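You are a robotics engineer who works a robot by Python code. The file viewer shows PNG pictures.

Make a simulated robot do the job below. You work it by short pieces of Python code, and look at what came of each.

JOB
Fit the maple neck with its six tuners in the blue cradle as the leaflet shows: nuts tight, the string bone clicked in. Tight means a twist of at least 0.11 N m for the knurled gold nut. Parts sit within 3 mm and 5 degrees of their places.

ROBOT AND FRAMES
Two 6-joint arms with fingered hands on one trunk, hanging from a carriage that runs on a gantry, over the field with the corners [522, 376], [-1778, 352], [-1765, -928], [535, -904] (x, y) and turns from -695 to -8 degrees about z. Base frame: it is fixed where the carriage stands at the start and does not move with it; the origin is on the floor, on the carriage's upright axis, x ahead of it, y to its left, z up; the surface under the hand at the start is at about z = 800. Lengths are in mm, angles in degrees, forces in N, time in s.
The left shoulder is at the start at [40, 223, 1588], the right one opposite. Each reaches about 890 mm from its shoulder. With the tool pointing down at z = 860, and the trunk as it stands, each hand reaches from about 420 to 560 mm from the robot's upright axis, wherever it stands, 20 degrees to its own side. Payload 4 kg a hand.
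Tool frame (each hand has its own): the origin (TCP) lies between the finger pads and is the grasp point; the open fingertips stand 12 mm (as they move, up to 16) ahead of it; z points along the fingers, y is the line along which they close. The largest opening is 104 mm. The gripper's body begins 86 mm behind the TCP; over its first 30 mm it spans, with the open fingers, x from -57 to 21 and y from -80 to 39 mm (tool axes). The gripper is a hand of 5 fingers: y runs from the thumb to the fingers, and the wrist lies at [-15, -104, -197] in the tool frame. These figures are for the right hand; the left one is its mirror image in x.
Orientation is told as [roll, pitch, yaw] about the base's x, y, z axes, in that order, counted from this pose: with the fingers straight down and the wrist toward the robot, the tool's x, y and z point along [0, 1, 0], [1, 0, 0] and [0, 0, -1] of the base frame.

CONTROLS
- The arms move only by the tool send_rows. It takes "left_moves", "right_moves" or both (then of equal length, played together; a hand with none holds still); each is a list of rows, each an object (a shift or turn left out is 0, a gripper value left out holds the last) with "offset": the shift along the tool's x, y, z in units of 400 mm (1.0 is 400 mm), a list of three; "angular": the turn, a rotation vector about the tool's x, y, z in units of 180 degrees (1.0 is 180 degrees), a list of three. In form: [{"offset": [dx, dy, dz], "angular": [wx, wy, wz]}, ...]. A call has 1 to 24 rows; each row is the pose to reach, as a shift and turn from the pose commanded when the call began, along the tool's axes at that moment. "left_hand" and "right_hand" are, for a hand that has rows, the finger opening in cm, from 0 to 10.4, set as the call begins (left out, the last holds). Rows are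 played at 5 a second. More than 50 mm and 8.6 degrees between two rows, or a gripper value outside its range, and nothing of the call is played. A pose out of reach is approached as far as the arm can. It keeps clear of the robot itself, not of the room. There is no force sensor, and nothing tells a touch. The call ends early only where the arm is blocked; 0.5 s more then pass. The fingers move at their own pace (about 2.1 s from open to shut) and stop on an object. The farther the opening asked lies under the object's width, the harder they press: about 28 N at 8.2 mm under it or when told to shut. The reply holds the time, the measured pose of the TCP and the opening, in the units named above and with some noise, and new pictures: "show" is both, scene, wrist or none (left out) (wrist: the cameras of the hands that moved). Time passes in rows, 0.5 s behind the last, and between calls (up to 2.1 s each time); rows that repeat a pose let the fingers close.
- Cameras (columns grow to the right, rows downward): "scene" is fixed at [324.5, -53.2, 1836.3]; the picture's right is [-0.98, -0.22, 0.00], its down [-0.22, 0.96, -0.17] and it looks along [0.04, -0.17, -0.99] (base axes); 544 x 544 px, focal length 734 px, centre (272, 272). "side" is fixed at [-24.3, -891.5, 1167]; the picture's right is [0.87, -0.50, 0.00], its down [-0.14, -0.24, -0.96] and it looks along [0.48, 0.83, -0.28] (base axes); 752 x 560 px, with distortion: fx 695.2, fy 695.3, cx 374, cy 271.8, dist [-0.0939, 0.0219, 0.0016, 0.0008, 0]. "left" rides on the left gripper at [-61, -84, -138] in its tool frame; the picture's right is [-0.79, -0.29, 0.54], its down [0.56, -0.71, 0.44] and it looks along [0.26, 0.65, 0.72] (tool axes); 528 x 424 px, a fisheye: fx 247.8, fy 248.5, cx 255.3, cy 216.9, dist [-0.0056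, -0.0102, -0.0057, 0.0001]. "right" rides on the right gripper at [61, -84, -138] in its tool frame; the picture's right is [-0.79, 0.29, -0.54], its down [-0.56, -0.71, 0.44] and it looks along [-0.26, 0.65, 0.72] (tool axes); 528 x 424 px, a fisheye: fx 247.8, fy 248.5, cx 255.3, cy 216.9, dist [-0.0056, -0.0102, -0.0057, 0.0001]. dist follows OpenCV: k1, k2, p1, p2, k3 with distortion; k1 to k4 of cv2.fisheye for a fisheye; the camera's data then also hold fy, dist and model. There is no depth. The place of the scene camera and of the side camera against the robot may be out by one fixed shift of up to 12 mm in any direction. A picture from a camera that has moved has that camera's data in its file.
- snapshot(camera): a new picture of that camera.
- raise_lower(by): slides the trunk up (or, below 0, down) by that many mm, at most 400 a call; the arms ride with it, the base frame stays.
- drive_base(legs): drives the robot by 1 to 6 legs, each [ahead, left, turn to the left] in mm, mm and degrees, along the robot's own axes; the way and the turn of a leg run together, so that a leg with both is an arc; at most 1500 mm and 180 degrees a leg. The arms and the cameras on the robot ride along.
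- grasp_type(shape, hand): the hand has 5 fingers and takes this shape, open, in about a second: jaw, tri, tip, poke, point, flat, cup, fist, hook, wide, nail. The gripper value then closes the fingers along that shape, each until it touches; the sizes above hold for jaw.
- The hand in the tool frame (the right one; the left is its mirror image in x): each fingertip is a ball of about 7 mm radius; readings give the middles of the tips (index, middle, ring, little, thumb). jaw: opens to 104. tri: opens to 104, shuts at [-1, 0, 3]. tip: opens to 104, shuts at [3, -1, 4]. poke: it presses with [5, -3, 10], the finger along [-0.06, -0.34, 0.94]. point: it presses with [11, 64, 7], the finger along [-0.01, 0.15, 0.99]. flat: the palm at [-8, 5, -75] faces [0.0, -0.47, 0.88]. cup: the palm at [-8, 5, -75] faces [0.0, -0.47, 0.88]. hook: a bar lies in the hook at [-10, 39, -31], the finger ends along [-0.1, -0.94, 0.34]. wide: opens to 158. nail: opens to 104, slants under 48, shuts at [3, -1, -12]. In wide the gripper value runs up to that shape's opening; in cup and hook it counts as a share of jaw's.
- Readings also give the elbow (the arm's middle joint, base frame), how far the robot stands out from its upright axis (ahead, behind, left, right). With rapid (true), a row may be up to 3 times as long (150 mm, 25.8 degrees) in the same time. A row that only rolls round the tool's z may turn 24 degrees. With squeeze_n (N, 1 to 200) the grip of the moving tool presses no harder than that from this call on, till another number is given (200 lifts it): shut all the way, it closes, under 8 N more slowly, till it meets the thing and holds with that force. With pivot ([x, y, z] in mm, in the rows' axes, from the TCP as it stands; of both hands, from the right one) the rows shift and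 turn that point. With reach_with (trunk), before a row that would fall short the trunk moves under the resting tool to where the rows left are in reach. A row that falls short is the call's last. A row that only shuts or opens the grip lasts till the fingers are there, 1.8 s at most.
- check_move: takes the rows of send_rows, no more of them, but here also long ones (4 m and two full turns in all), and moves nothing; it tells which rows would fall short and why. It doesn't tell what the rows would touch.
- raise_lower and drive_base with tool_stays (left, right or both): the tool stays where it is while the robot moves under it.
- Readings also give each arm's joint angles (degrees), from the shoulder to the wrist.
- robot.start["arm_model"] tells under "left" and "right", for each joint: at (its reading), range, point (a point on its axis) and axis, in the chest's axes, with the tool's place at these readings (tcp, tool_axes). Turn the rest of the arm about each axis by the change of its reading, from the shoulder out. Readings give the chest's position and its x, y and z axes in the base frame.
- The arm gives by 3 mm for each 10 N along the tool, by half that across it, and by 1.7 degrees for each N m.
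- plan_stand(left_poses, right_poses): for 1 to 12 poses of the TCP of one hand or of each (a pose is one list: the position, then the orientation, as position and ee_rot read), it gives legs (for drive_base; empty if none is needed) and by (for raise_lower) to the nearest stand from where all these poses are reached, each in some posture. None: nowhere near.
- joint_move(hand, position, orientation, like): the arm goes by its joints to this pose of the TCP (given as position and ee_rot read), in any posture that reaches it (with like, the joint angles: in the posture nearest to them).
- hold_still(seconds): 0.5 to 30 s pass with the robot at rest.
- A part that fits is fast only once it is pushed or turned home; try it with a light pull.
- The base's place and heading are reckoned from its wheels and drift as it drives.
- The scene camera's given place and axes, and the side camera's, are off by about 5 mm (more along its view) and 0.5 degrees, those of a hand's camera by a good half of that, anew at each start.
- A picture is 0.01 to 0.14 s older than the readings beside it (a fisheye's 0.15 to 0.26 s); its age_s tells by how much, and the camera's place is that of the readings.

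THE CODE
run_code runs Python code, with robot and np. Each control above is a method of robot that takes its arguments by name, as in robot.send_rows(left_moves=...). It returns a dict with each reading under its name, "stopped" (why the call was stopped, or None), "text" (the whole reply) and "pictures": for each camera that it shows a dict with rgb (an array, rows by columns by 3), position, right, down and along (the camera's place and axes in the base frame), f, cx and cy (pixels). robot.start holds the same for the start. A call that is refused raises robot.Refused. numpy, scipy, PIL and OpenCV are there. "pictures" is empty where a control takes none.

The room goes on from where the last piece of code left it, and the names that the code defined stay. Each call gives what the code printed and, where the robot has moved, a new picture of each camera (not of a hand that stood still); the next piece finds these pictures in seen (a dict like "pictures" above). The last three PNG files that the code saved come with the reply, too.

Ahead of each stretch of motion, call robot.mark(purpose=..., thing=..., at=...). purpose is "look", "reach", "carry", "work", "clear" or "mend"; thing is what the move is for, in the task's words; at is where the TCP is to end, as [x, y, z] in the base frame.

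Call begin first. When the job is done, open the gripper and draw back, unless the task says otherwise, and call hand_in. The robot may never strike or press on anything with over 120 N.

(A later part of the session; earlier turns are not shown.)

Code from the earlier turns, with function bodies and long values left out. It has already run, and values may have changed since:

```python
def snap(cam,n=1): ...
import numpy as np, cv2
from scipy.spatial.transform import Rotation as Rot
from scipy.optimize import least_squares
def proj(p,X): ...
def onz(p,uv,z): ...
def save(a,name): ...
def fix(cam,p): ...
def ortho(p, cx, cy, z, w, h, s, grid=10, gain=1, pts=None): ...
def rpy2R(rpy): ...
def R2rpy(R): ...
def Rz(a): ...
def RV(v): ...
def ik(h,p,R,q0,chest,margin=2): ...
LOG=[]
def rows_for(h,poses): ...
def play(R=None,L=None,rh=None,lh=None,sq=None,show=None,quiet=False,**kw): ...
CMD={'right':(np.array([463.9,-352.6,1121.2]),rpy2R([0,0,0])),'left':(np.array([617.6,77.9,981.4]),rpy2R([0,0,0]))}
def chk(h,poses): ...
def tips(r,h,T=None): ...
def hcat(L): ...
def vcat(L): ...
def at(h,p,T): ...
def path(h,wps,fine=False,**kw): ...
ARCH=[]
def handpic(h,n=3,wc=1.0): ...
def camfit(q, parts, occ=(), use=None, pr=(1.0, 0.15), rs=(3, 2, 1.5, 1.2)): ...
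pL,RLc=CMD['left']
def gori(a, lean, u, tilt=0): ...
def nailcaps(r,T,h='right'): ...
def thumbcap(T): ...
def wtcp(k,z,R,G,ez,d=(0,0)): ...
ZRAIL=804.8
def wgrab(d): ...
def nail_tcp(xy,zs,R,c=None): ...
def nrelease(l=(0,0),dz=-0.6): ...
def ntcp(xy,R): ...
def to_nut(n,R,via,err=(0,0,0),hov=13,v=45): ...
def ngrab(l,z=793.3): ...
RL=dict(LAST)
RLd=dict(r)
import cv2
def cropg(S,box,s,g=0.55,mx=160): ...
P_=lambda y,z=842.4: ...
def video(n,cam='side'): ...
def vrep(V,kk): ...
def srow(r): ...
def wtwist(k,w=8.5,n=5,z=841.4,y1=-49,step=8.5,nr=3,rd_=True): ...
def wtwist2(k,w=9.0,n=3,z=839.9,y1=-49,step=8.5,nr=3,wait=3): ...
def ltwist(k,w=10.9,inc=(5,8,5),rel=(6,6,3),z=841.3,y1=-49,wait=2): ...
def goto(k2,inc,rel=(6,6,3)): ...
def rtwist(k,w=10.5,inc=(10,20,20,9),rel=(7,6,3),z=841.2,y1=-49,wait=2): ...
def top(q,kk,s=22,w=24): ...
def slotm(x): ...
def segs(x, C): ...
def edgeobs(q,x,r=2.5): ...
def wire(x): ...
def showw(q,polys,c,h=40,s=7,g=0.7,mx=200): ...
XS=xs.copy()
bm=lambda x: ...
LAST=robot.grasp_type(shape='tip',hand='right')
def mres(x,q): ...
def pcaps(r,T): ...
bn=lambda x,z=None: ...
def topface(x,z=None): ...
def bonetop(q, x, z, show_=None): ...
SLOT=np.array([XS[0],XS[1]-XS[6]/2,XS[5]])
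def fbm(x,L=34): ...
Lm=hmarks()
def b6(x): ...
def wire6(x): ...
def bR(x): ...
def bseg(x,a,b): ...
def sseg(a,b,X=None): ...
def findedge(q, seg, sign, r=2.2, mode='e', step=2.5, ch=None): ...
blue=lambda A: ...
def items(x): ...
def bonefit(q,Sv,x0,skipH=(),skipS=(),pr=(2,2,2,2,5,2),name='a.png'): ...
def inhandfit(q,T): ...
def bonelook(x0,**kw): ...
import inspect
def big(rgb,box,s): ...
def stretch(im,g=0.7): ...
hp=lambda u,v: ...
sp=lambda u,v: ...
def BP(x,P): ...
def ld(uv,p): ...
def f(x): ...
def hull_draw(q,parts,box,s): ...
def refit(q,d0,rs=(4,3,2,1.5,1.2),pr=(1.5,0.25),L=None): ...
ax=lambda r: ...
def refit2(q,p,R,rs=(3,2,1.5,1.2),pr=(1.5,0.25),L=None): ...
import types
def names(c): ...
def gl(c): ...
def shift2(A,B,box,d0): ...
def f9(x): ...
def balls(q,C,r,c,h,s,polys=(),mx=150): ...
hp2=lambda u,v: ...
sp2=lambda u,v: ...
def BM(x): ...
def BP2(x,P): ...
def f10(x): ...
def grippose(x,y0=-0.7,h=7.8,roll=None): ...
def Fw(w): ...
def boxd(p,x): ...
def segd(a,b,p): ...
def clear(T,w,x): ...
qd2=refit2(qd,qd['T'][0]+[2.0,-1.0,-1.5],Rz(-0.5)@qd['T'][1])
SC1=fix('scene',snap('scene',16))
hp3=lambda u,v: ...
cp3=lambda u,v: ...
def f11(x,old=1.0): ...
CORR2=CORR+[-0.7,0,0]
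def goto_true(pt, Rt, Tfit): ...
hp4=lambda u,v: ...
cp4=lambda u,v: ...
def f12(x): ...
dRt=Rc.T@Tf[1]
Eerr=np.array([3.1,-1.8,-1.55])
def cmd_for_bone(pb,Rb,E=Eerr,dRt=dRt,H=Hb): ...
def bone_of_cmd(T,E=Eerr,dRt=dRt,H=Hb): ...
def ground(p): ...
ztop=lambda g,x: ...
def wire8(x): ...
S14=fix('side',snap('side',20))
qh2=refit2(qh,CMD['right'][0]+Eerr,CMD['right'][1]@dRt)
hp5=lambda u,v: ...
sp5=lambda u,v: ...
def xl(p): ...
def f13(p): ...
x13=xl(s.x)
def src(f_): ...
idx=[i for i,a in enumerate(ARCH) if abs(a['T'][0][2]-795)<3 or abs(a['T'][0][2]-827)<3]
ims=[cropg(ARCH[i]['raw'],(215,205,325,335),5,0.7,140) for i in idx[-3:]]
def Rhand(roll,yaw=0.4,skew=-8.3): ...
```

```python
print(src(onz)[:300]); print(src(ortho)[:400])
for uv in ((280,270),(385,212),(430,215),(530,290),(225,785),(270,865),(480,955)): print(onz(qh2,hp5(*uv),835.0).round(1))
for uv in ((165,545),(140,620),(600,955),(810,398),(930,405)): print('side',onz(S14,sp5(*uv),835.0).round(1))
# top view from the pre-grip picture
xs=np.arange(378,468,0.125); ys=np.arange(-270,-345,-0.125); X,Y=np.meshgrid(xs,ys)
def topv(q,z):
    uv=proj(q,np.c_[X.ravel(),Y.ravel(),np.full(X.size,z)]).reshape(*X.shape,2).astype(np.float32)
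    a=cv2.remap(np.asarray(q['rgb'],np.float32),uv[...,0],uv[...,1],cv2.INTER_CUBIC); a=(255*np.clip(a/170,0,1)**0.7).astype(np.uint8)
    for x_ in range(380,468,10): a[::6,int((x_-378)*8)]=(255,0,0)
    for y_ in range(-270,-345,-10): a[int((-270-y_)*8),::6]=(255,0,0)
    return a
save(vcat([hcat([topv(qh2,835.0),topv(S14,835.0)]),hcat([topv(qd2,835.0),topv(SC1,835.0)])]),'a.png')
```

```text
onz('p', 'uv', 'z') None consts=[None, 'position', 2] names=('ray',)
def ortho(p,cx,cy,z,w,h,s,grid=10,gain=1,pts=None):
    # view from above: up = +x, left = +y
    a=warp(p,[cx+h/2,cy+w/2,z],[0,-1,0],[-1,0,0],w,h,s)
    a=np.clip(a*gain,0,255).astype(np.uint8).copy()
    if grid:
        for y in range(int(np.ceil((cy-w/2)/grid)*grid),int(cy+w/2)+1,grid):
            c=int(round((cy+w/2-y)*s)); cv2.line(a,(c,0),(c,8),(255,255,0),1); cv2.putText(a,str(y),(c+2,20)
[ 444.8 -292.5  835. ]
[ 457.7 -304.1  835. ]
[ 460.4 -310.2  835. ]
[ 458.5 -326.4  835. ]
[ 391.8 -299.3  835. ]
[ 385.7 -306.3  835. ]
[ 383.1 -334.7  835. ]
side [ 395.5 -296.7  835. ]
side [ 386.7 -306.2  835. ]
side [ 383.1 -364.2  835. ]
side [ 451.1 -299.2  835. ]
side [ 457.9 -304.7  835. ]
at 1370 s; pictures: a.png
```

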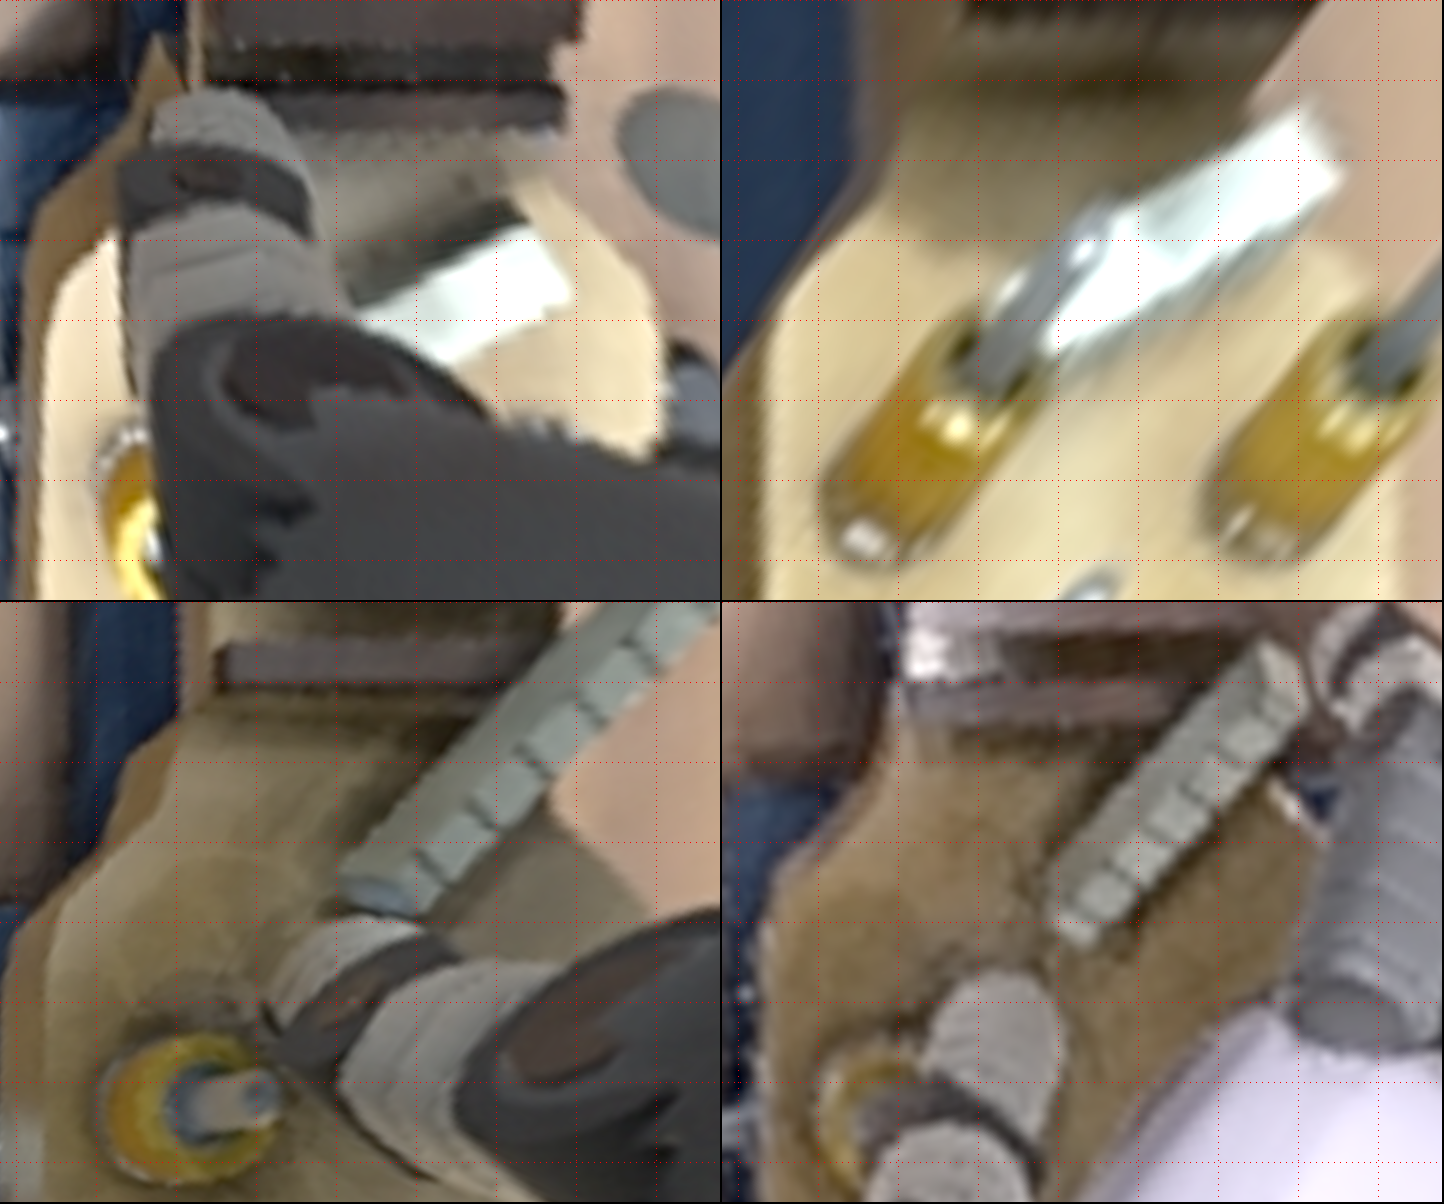

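```python
Fi=np.array([8.1,24.6,4.4]); Rp=rpy2R([0,-1,-8]); ETRUE=np.array([2.1,-1.4,0.2])
cmd_tip=lambda t:(np.array(t,float)-Rp@Fi-ETRUE,Rp)
wps=[cmd_tip([421.5,-328.5,857]),cmd_tip([420.3,-330.1,843.0])]
P=path('right',wps,v=14,w=5,blend=7,fine=True); print(len(P),chk('right',P))
for T in P: print((T[0]+T[1]@Fi+ETRUE).round(1))
robot.mark(purpose='mend',thing='string bone',at=[float(v) for v in P[-1][0]])
r=play(R=P,quiet=True)
print(LAST['stopped'],LAST['clock'],LAST['right_position'],LAST['right_ee_rot'],LAST['right_gripper_width'],LAST['right_fingertips'][0],LAST['right_fingertips'][4])
qi=handpic('right',12); S15=fix('side',snap('side',16)); SC6=fix('scene',snap('scene',16))
qi2=refit2(qi,CMD['right'][0]+Eerr,CMD['right'][1]@dRt)
Ci=tips(LAST,'right',qi2['T'])[[0,4]]+qi2['T'][1]@CORR2; print(Ci.round(1))
c_=np.array([422,-316,840.])
save(hcat([balls(qi2,Ci,7,c_,55,6,wire8(x13)),balls(S15,Ci,7,c_,35,10,wire8(x13))]),'a.png')
save(hcat([showw(SC6,[],c_,h=30,s=11,mx=170),balls(SC6,Ci,7,c_,30,11,wire8(x13))]),'b.png')
```

```text
7 every row is in reach
[ 442.6 -284.8  857.5]
[ 437.  -296.4  857.3]
[ 431.3 -308.3  857.2]
[ 425.5 -320.2  857.1]
[ 421.2 -328.9  853.4]
[ 420.3 -330.1  843.3]
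[ 420.3 -330.1  843. ]
None 1371.5 [395.2, -335.4, 847.7] [-0.5, -1.1, -7.9] 35.9 [8.1, 24.6, 4.4] [0.4, -26.6, 2.7]
camfit [-0.74 -0.78 -0.46  0.2   0.23 -0.12] [0.3  0.11 0.48 0.17 0.16 0.11] 0.44 tcp-cmd [ 2.36 -2.58 -2.01]
[[ 419.5 -331.6  842.6]
 [ 367.7 -330.7  843.8]]
at 1372 s; pictures: scene, right, side, a.png, b.png
```

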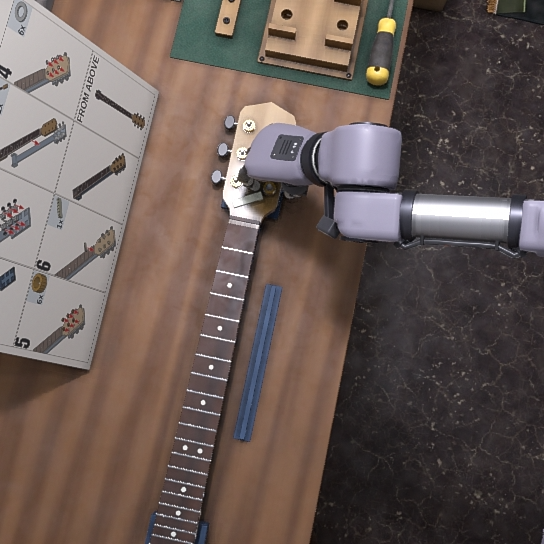

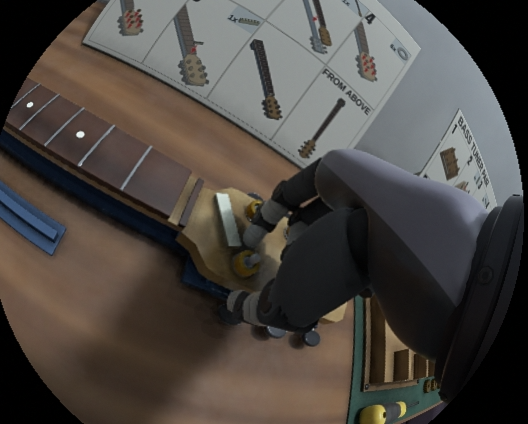

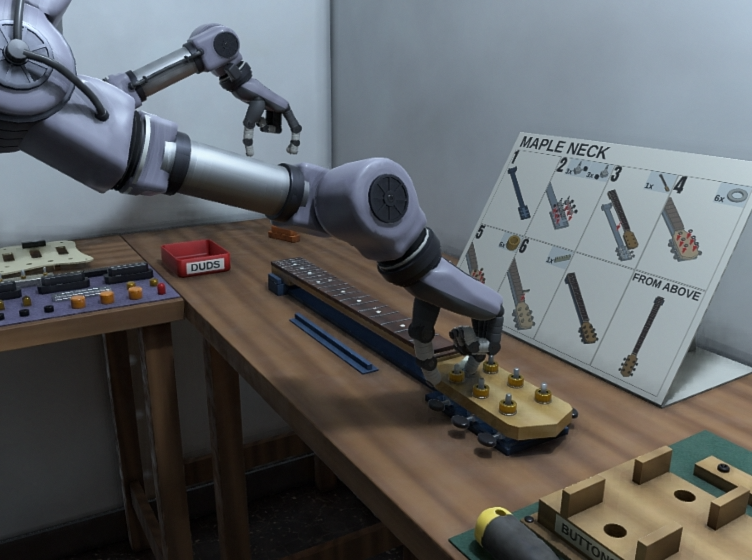

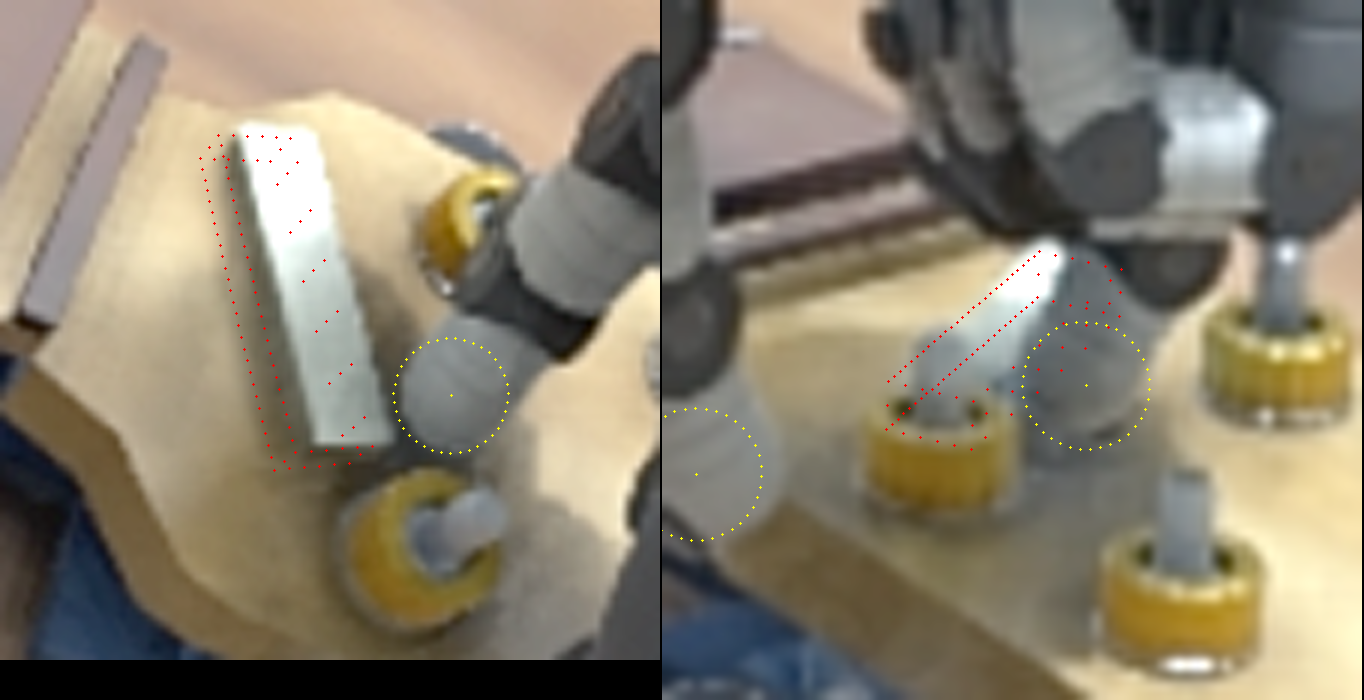

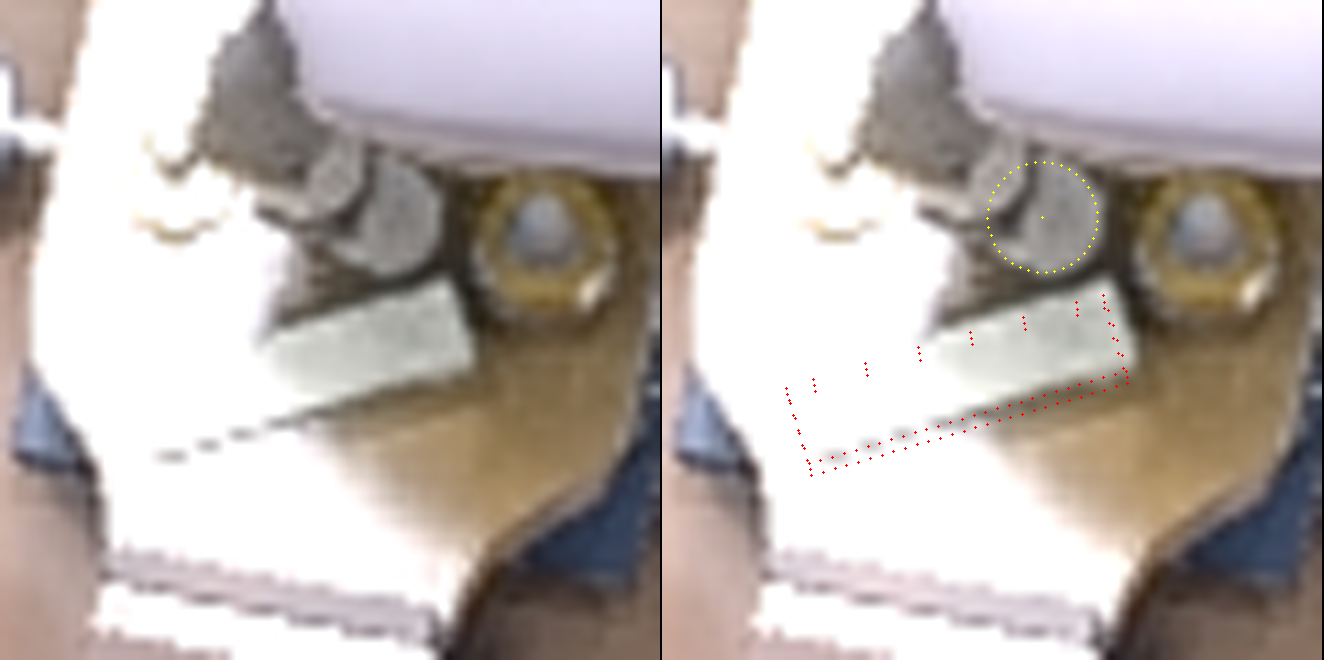

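```python
pc,Rc=CMD['right']; t0=np.array([419.0,-331.6,842.7])
tt=[[417.6,-328.6,842.8],[415.6,-324.4,842.8],[413.6,-320.0,842.8],[412.0,-316.0,842.8],[411.2,-313.6,842.8]]
P=[(pc+np.array(t)-t0,Rc) for t in tt]
P+=[(P[-1][0]+[0.2,-0.8,3.5],Rc),(P[-1][0]+[5,0,12],Rc)]
up=(np.array([419.5,-303.0,866.]),Rc)
P+=path('right',[up],v=18,w=5,start=P[-1])
print([p[0].round(1) for p in P])
robot.mark(purpose='mend',thing='string bone',at=[float(v) for v in P[-1][0]])
r=play(R=P,quiet=True)
print(LAST['stopped'],LAST['clock'],LAST['right_position'])
qj=handpic('right',12); S16=fix('side',snap('side',16)); SC7=fix('scene',snap('scene',16))
qj2=refit2(qj,CMD['right'][0]+Eerr,CMD['right'][1]@dRt)
c_=np.array([422,-304,840.])
save(hcat([showw(qj2,[],c_,h=55,s=7,mx=190),showw(S16,[],c_,h=35,s=11,mx=190)]),'a.png')
```

```text
[array([ 391.2, -330.3,  846.9]), array([ 389.2, -326.1,  846.9]), array([ 387.2, -321.7,  846.9]), array([ 385.6, -317.7,  846.9]), array([ 384.8, -315.3,  846.9]), array([ 385. , -316.1,  850.4]), array([ 389.8, -315.3,  858.9]), array([ 396.9, -312.4,  860.6]), array([ 412.5, -305.9,  864.3]), array([ 419.5, -303. ,  866. ])]
None 1373.9 [420.6, -305.5, 867.3]
camfit [-0.67 -0.69  1.73  0.09  0.28 -0.44] [0.18 0.16 0.44 0.18 0.17 0.1 ] 0.61 tcp-cmd [ 2.43 -2.49  0.18]
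at 1374 s; pictures: scene, right, side, a.png
```

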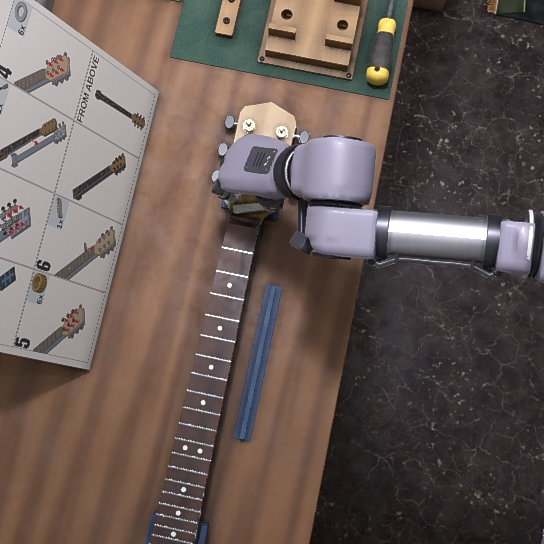

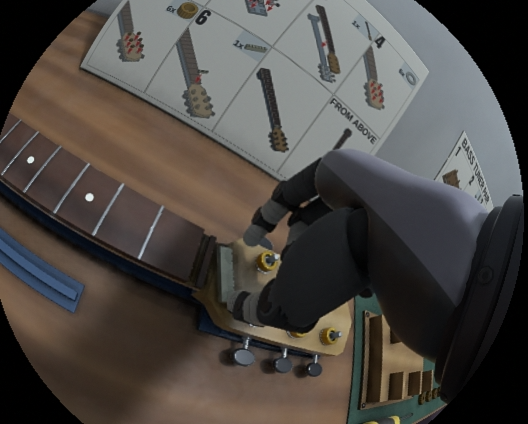

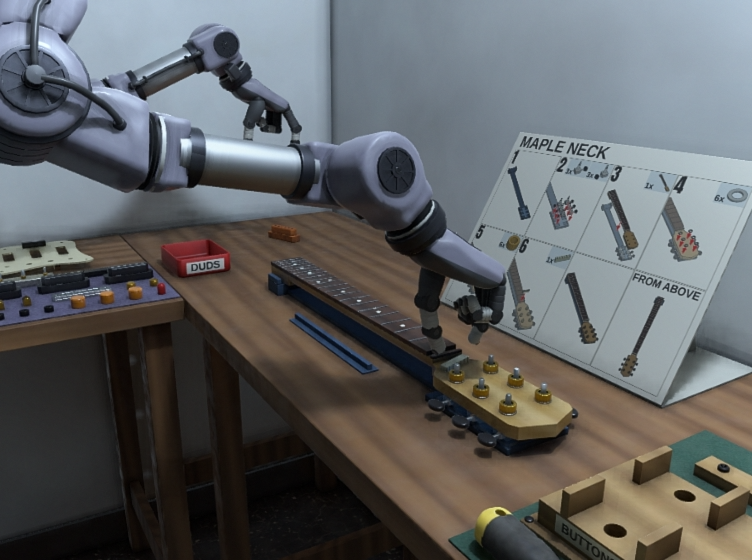

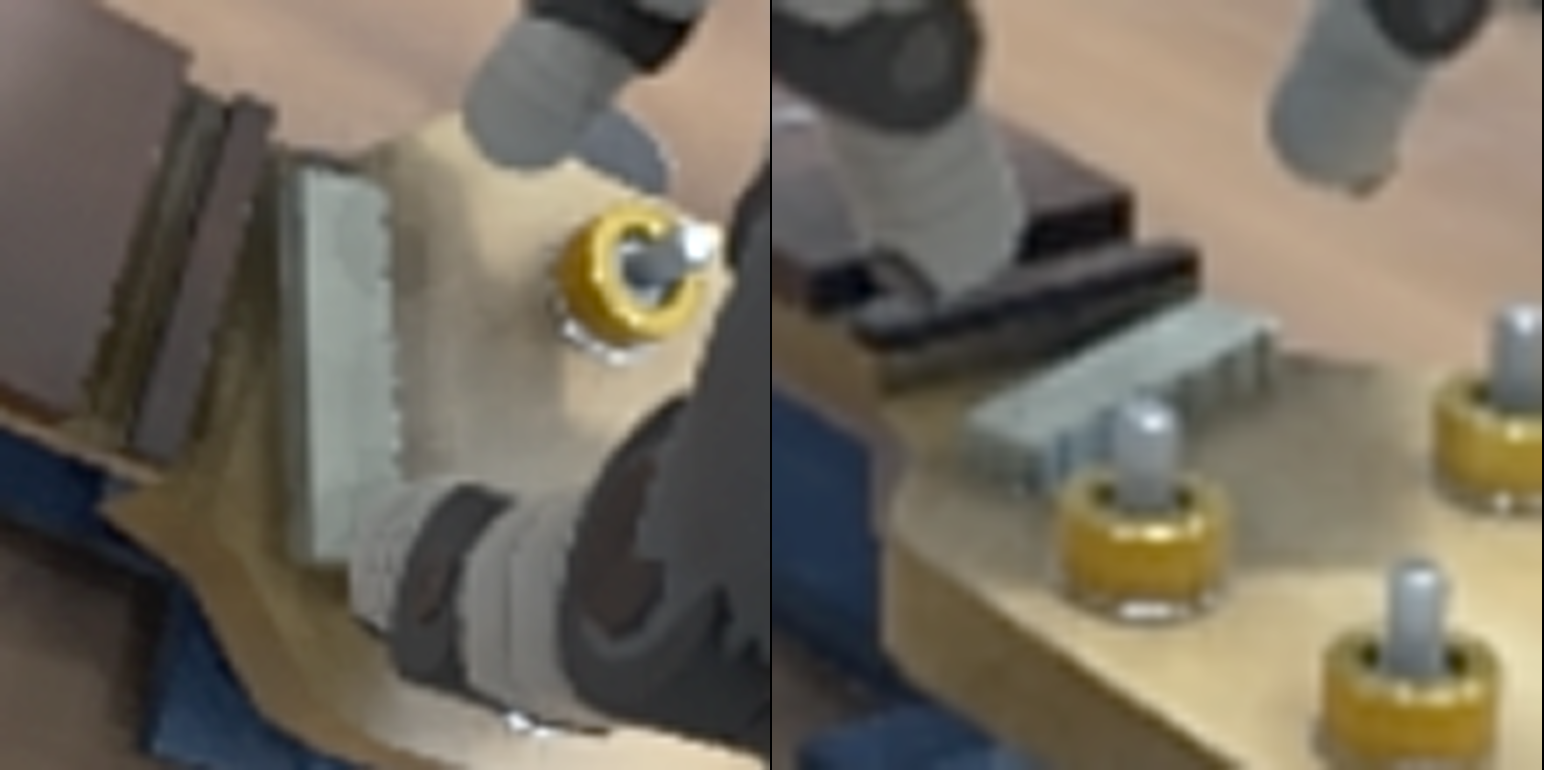

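```python
def pix(q,c,h,s,off=0):
    u=np.round(proj(q,np.array([c]))[0]).astype(int)-h
    return lambda a,b:np.array([u[0]+(a-off+0.5)/s-0.5,u[1]+(b+0.5)/s-0.5])
h6=pix(qj2,c_,55,7); s6=pix(S16,c_,35,11,772)
def f14(p):
    x=xl(p); o=[]
    for P_b,uv in (([21.1,2.92,0],(303,166)),([21.1,2.92,10.4],(382,180)),([21.1,-2.92,0],(277,176)),([-21.1,2.92,0],(315,562)),([-21.1,-2.92,0],(287,558))): o+=list(proj(qj2,BP2(x,[P_b]))[0]-h6(*uv))
    e=proj(qj2,BP2(x,[[-21,2.92,10.6],[21,2.92,10.6]])); o+=[2*ld(e,h6(402,450))]
    for P_b,uv in (([21.1,2.92,0],(1192,297)),([21.1,2.92,10.4],(1278,322)),([-21.1,2.92,0],(965,418)),([-21.1,2.92,10.4],(1040,445))): o+=list(proj(S16,BP2(x,[P_b]))[0]-s6(*uv))
    return np.array(o)
s=least_squares(f14,[421,-296,15,838.4]); x14=xl(s.x); print(x14,s.fun.round(1))
print(BP2(x14,[[a,2.92,c] for a in(21.1,-21.1) for c in(0,10.4)]).round(1))
save(hcat([showw(qj2,wire8(x14),c_,h=55,s=7,mx=190),showw(S16,wire8(x14),c_,h=35,s=11,mx=190)]),'a.png')
save(hcat([showw(SC7,[],c_,h=28,s=12,mx=170),showw(SC7,wire8(x14)+wire(XS)[12:],c_,h=28,s=12,mx=170)]),'b.png')
```

```text
[ 421.61 -293.02  838.07   16.63   90.      0.     10.67    0.28] [-1.   1.1 -0.4  0.8 -0.3  2.3  0.1 -1.5  0.7  0.4  0.9  2.  -0.9  1.4 -0.7  0.4 -1.1  0.9 -1. ]
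[[ 441.8 -287.   841. ]
 [ 444.8 -297.   841. ]
 [ 401.4 -299.1  841. ]
 [ 404.4 -309.   841. ]]
at 1374 s; pictures: a.png, b.png
```

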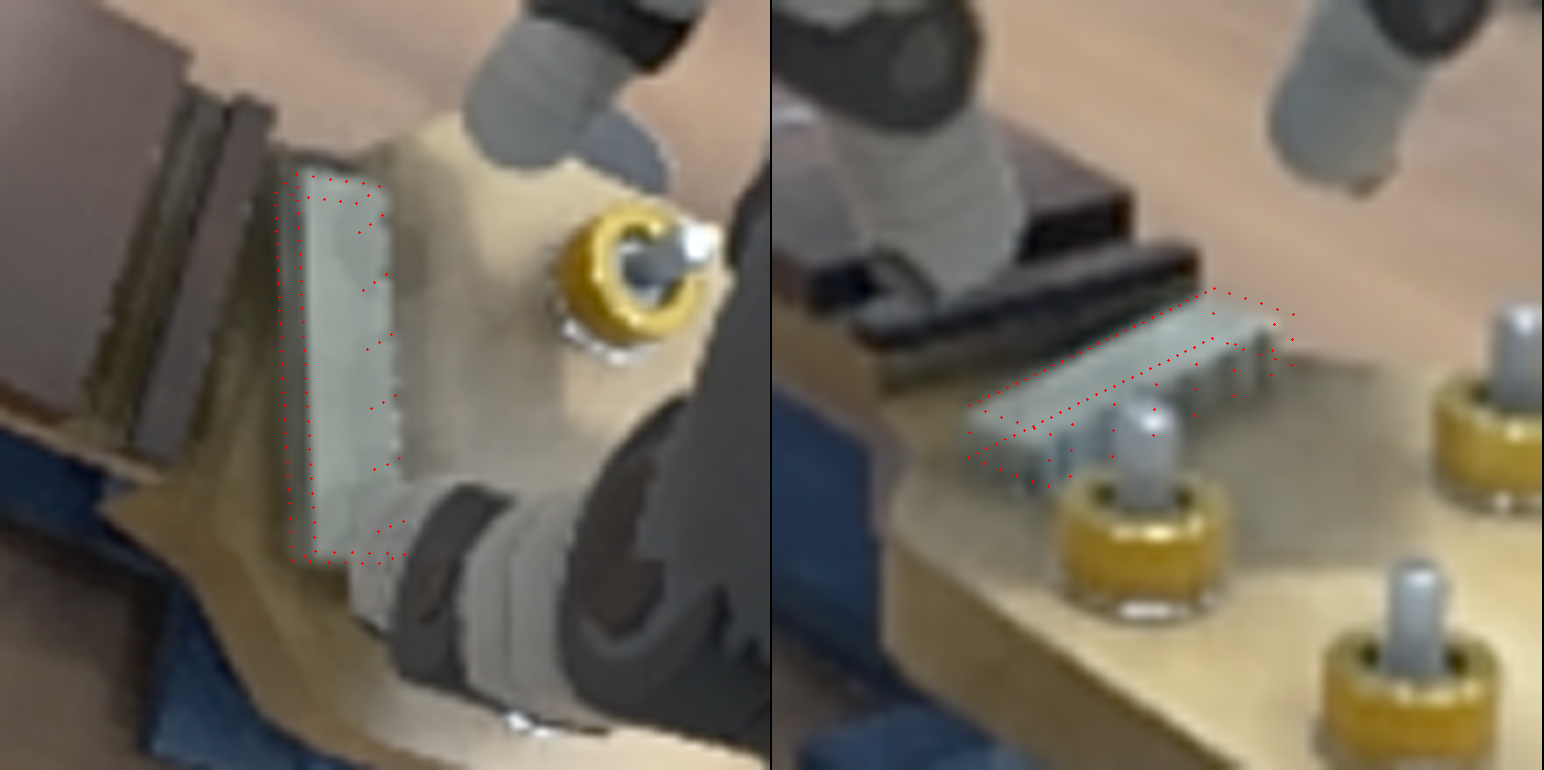

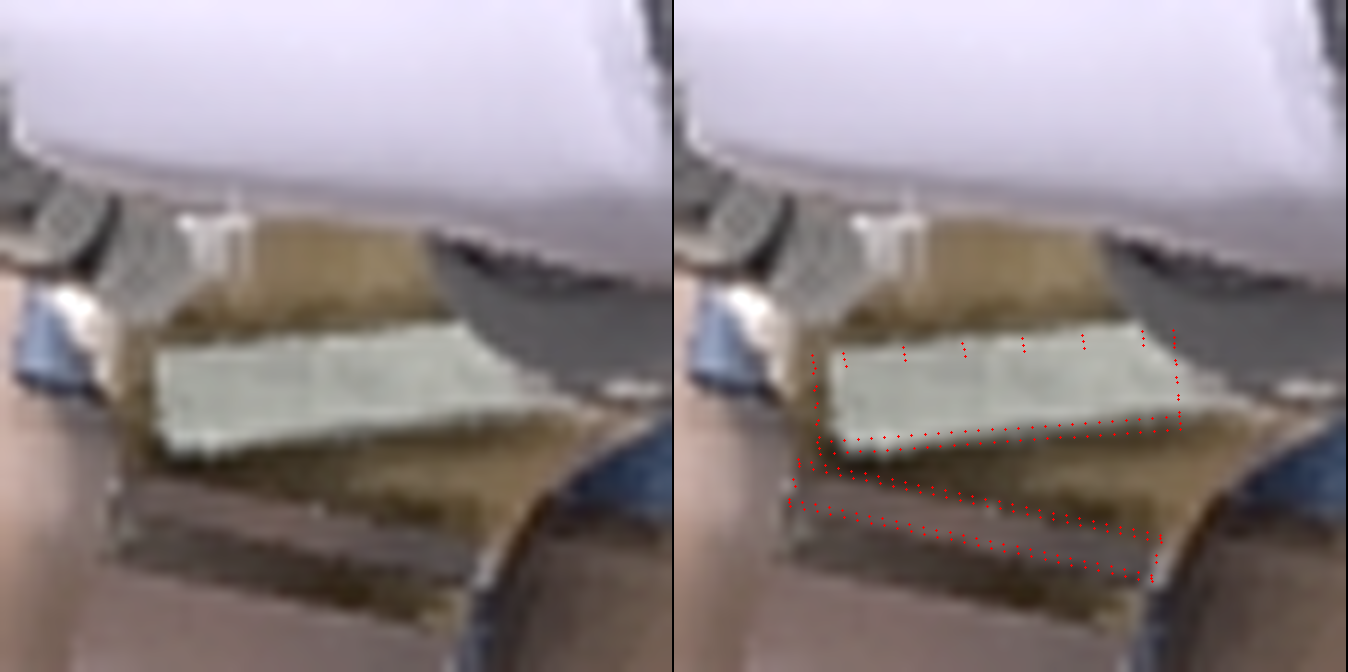

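```python
x14[0]-=1.5; x14[1]-=0.4; x14[3]=17.0; x14[2]=838.0
pinch=BP2(x14,[[0,0,6.6]])[0]; print(pinch)
NM=np.array([4.4,-1.3,-12.3])      # middle of the two balls in the nail shape (tool axes)
Rn=Rz(17.0)@rpy2R([0,0,-8.2])
pre=(np.r_[pinch[:2],835.1+6.0+12]-Rn@NM-ETRUE,Rn); print(pre[0],R2rpy(Rn))
robot.mark(purpose='mend',thing='string bone',at=[float(v) for v in pre[0]])
LAST=robot.grasp_type(shape='nail',hand='right'); print(LAST['clock'],LAST['right_position'],LAST['right_gripper_width'],LAST['right_fingertips'])
```

```text
[ 422.04 -299.74  838.  ]
[ 421.89 -302.49  840.6 ] [0.  0.  8.8]
1374.8 [420.7, -305.5, 867.4] 93.0 [[11.4, 57.5, 2.7], [-9.7, -3.2, -47.0], [-26.1, -7.0, -54.4], [-41.9, -10.2, -60.9], [-0.6, -56.6, 2.0]]
at 1375 s; pictures: scene, right, side
```

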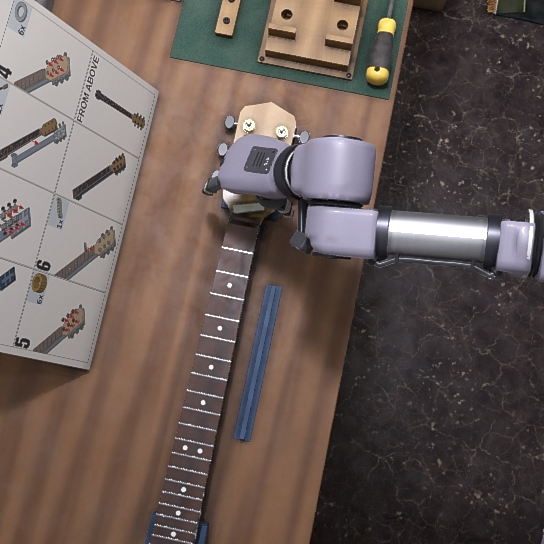

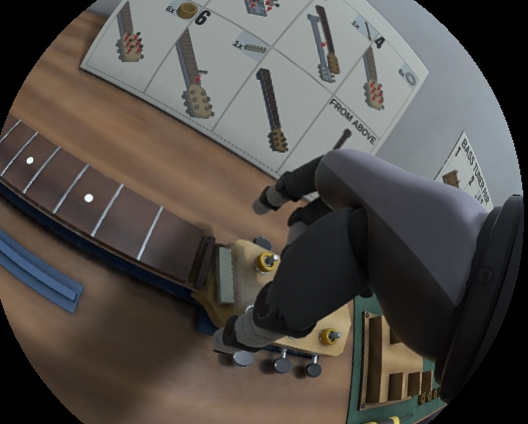

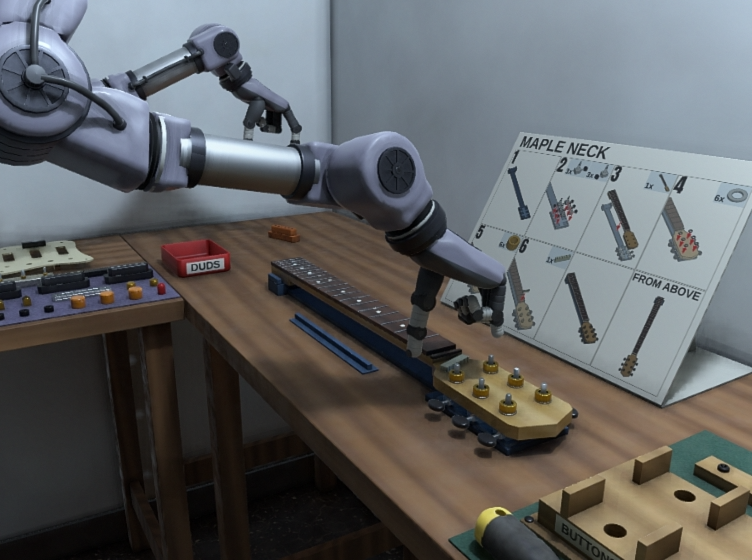

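```python
pc,Rc=CMD['right']; pre=(pre[0]*[1,1,0]+[0,0,843.0],pre[1])
P=[]
for f_,g_ in ((0.15,0.02),(0.35,0.08),(0.55,0.18),(0.75,0.33),(0.9,0.55),(1,0.8),(1,0.97),(1,1)):
    R_=Rot.from_rotvec(f_*Rot.from_matrix(pre[1]@Rc.T).as_rotvec()).as_matrix()@Rc
    P.append((np.r_[pc[:2]+(pre[0][:2]-pc[:2])*f_,pc[2]+(pre[0][2]-pc[2])*g_],R_))
robot.mark(purpose='mend',thing='string bone',at=[float(v) for v in pre[0]])
r=play(R=P,rh=46,sq=20,quiet=True)
print(LAST['stopped'],LAST['clock'],LAST['right_position'],LAST['right_ee_rot'],LAST['right_gripper_width'],LAST['right_fingertips'])
def refit3(q,p,R,capf,rs=(3,2,1.5,1.2),pr=(1.5,0.25),extra=()):
    T1=(np.array(p,float),R); occ=capf(LAST,T1)+thumbcap(T1)+list(extra)
    q1=fix('right',at('right',q['raw'],T1)); q1.update(T=T1,raw=q['raw'],h='right')
    return camfit(q1,Lm+fbm(XS),occ+[('c',np.array([422,-120,846.]),np.array([422,-100,846.]),35)],pr=pr,rs=rs)
qk=handpic('right',12); S17=fix('side',snap('side',16)); SC8=fix('scene',snap('scene',16))
qk2=refit3(qk,CMD['right'][0]+[2.5,-2.2,-1.2],CMD['right'][1]@dRt,nailcaps)
Ck=tips(LAST,'right',qk2['T'])[[0,4]]+qk2['T'][1]@CORR2; print(Ck.round(1),((Ck-x14[:3])@BM(x14)).round(1))
c_=np.array([422,-300,844.])
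save(hcat([balls(qk2,Ck,7,c_,65,6,wire8(x14)),balls(S17,Ck,7,c_,45,9,wire8(x14))]),'a.png')
save(hcat([showw(SC8,[],c_,h=36,s=10,mx=170),balls(SC8,Ck,7,c_,36,10,wire8(x14))]),'b.png')
```

```text
None 1376.9 [423.5, -304.8, 843.7] [0.0, 0.0, 8.6] 44.0 [[8.7, 29.7, -11.6], [-9.7, -3.2, -47.0], [-26.1, -7.0, -54.4], [-41.8, -10.2, -61.8], [1.5, -31.5, -13.9]]
camfit [-0.14 -0.65  1.35 -0.43 -0.16  0.89] [0.1  0.08 0.15 0.11 0.18 0.08] 0.6 tcp-cmd [ 2.36 -2.85  0.15]
[[ 451.3 -292.6  856.6]
 [ 391.8 -308.6  859.1]] [[ 30.1  18.6   8.3]
 [-31.5  21.1   6.2]]
at 1377 s; pictures: scene, right, side, a.png, b.png
```

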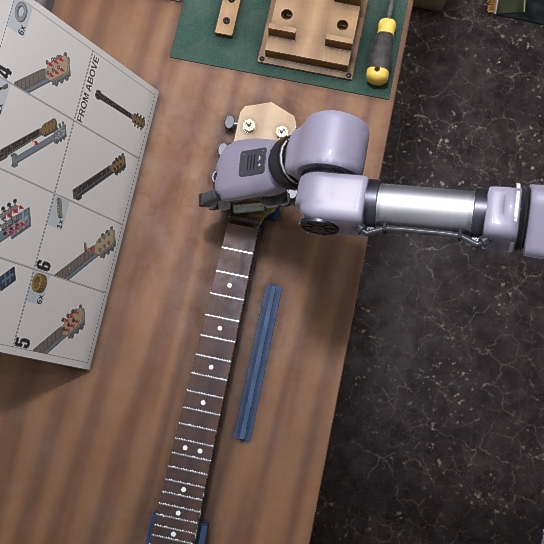

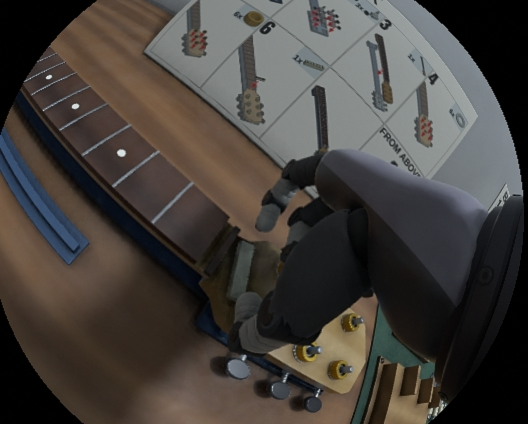

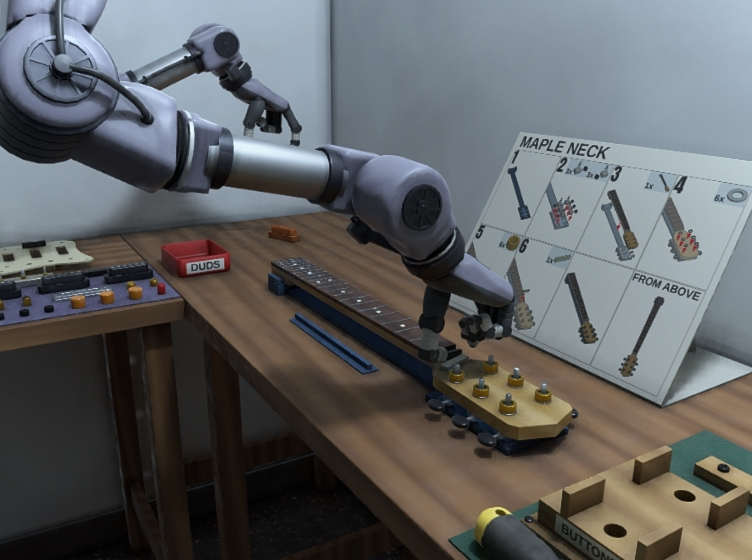

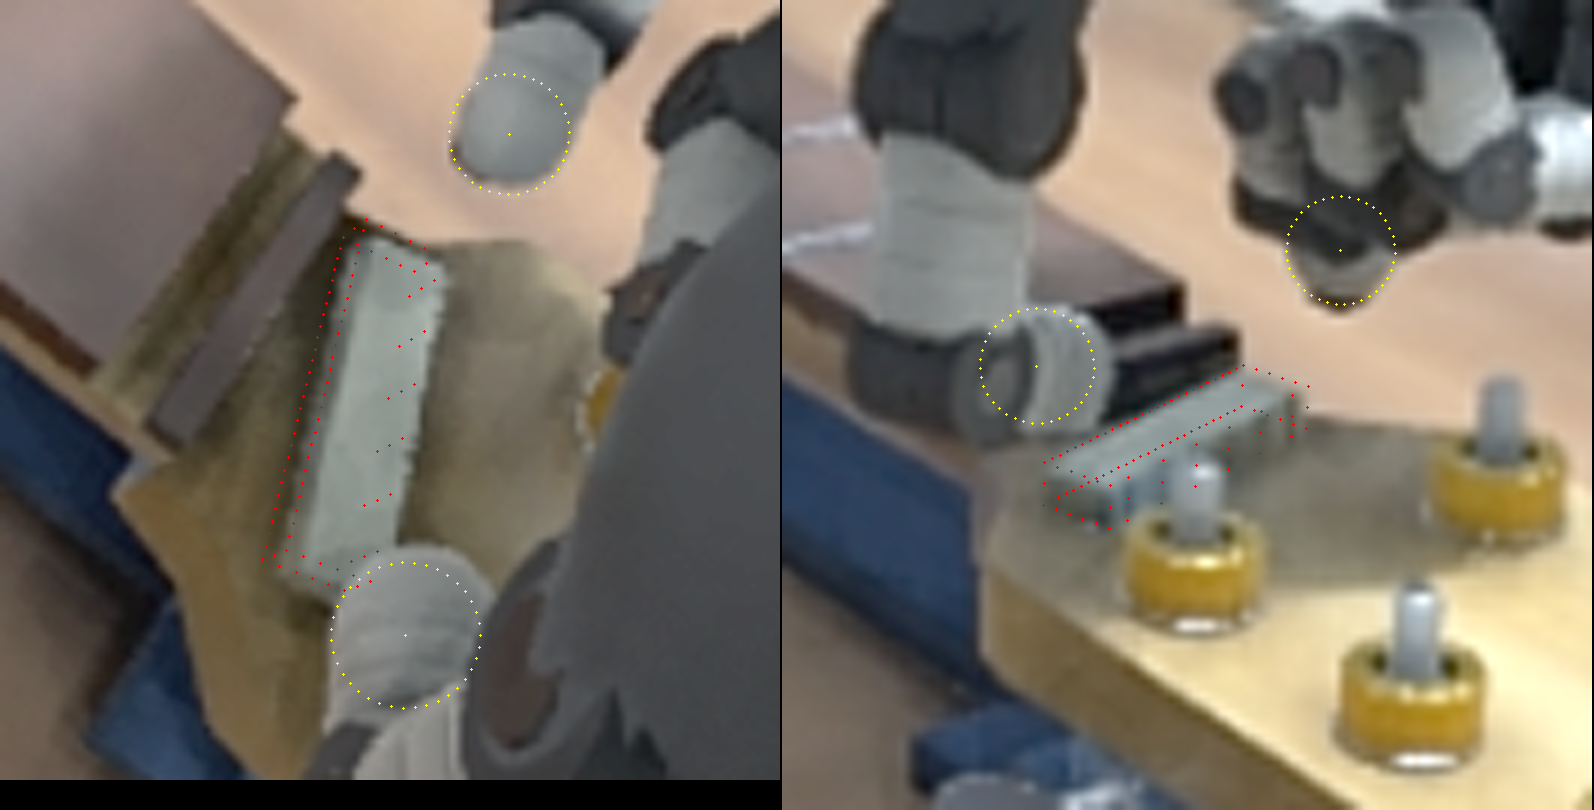

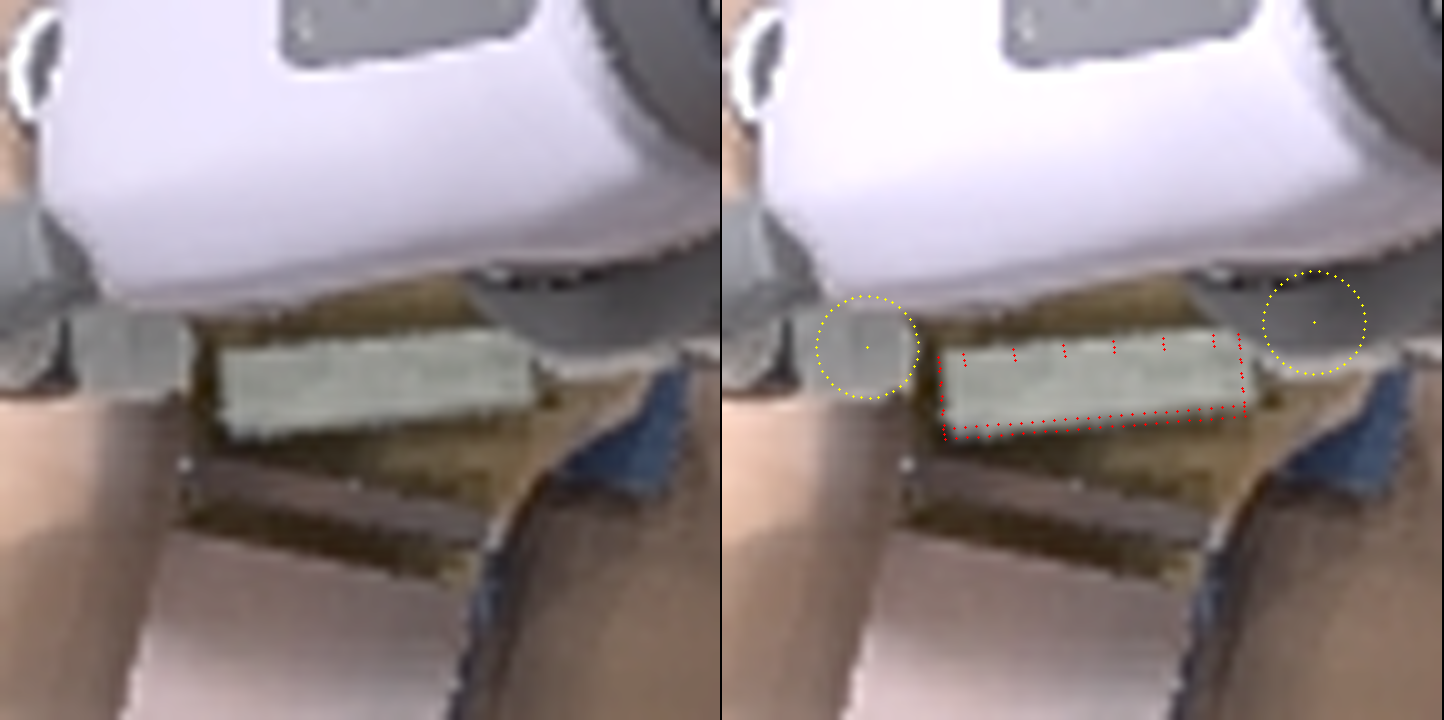

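```python
h7=pix(qk2,c_,65,6); s7=pix(S17,c_,45,9,782); c7=pix(SC8,c_,36,10)
def f15(p):
    x=np.r_[p[0],p[1],838.0,p[2],90,0,10.67,0.28]; o=[]; Lh=p[3]
    for P_b,uv in (([Lh,2.92,0],(371,236)),([Lh,2.92,10.4],(445,266)),([Lh,-2.92,0],(349,243)),([-Lh,2.92,0],(305,577)),([-Lh,-2.92,0],(276,570))): o+=list(proj(qk2,BP2(x,[P_b])+np.r_[p[4:6],0])[0]-h7(*uv))
    e=proj(qk2,BP2(x,[[-21,2.92,10.6],[21,2.92,10.6]])+np.r_[p[4:6],0]); o+=[2*ld(e,h7(403,520))]
    for P_b,uv in (([Lh,2.92,0],(1233,372)),([Lh,2.92,10.4],(1302,396)),([-Lh,2.92,0],(1046,468)),([-Lh,2.92,10.4],(1108,492))): o+=list(proj(S17,BP2(x,[P_b]))[0]-s7(*uv))
    for P_b,uv in (([Lh,-2.92,0],(226,441)),([Lh,2.92,10.4],(217,348)),([-Lh,-2.92,0],(535,408)),([-Lh,2.92,10.4],(527,326))): o+=list(1.5*(proj(SC8,BP2(x,[P_b]))[0]-c7(*uv)))
    return np.r_[o,p[4:6]/1.0]
s=least_squares(f15,[419.5,-294,17,21.1,0,0]); print(s.x,s.fun.round(1)); x15=np.r_[s.x[0],s.x[1],838.0,s.x[2],90,0,10.67,0.28]; dh=np.r_[s.x[4:6],0]
print('tips in bone frame (L,T,U)',((Ck-dh-x15[:3])@BM(x15)).round(1))
save(hcat([showw(qk2,[P+dh for P in wire8(x15)],c_,65,6,mx=150),showw(SC8,wire8(x15),c_,36,10,mx=170)]),'a.png')
```

```text
[ 419.03 -294.57   18.45   21.36    0.36   -0.91] [ 0.3 -0.9  0.2 -0.3  0.1  0.9 -0.5 -1.1  0.3  1.6  0.5  0.7 -0.5  0.4 -0.8 -0.1  0.1  0.5 -0.   0.7 -0.6  0.7  1.  -0.2 -0.3 -0.3 -0.3  0.4 -0.9]
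tips in bone frame (L,T,U) [[ 31.2  18.6   7.3]
 [-30.3  21.1   3.7]]
at 1377 s; pictures: a.png
```

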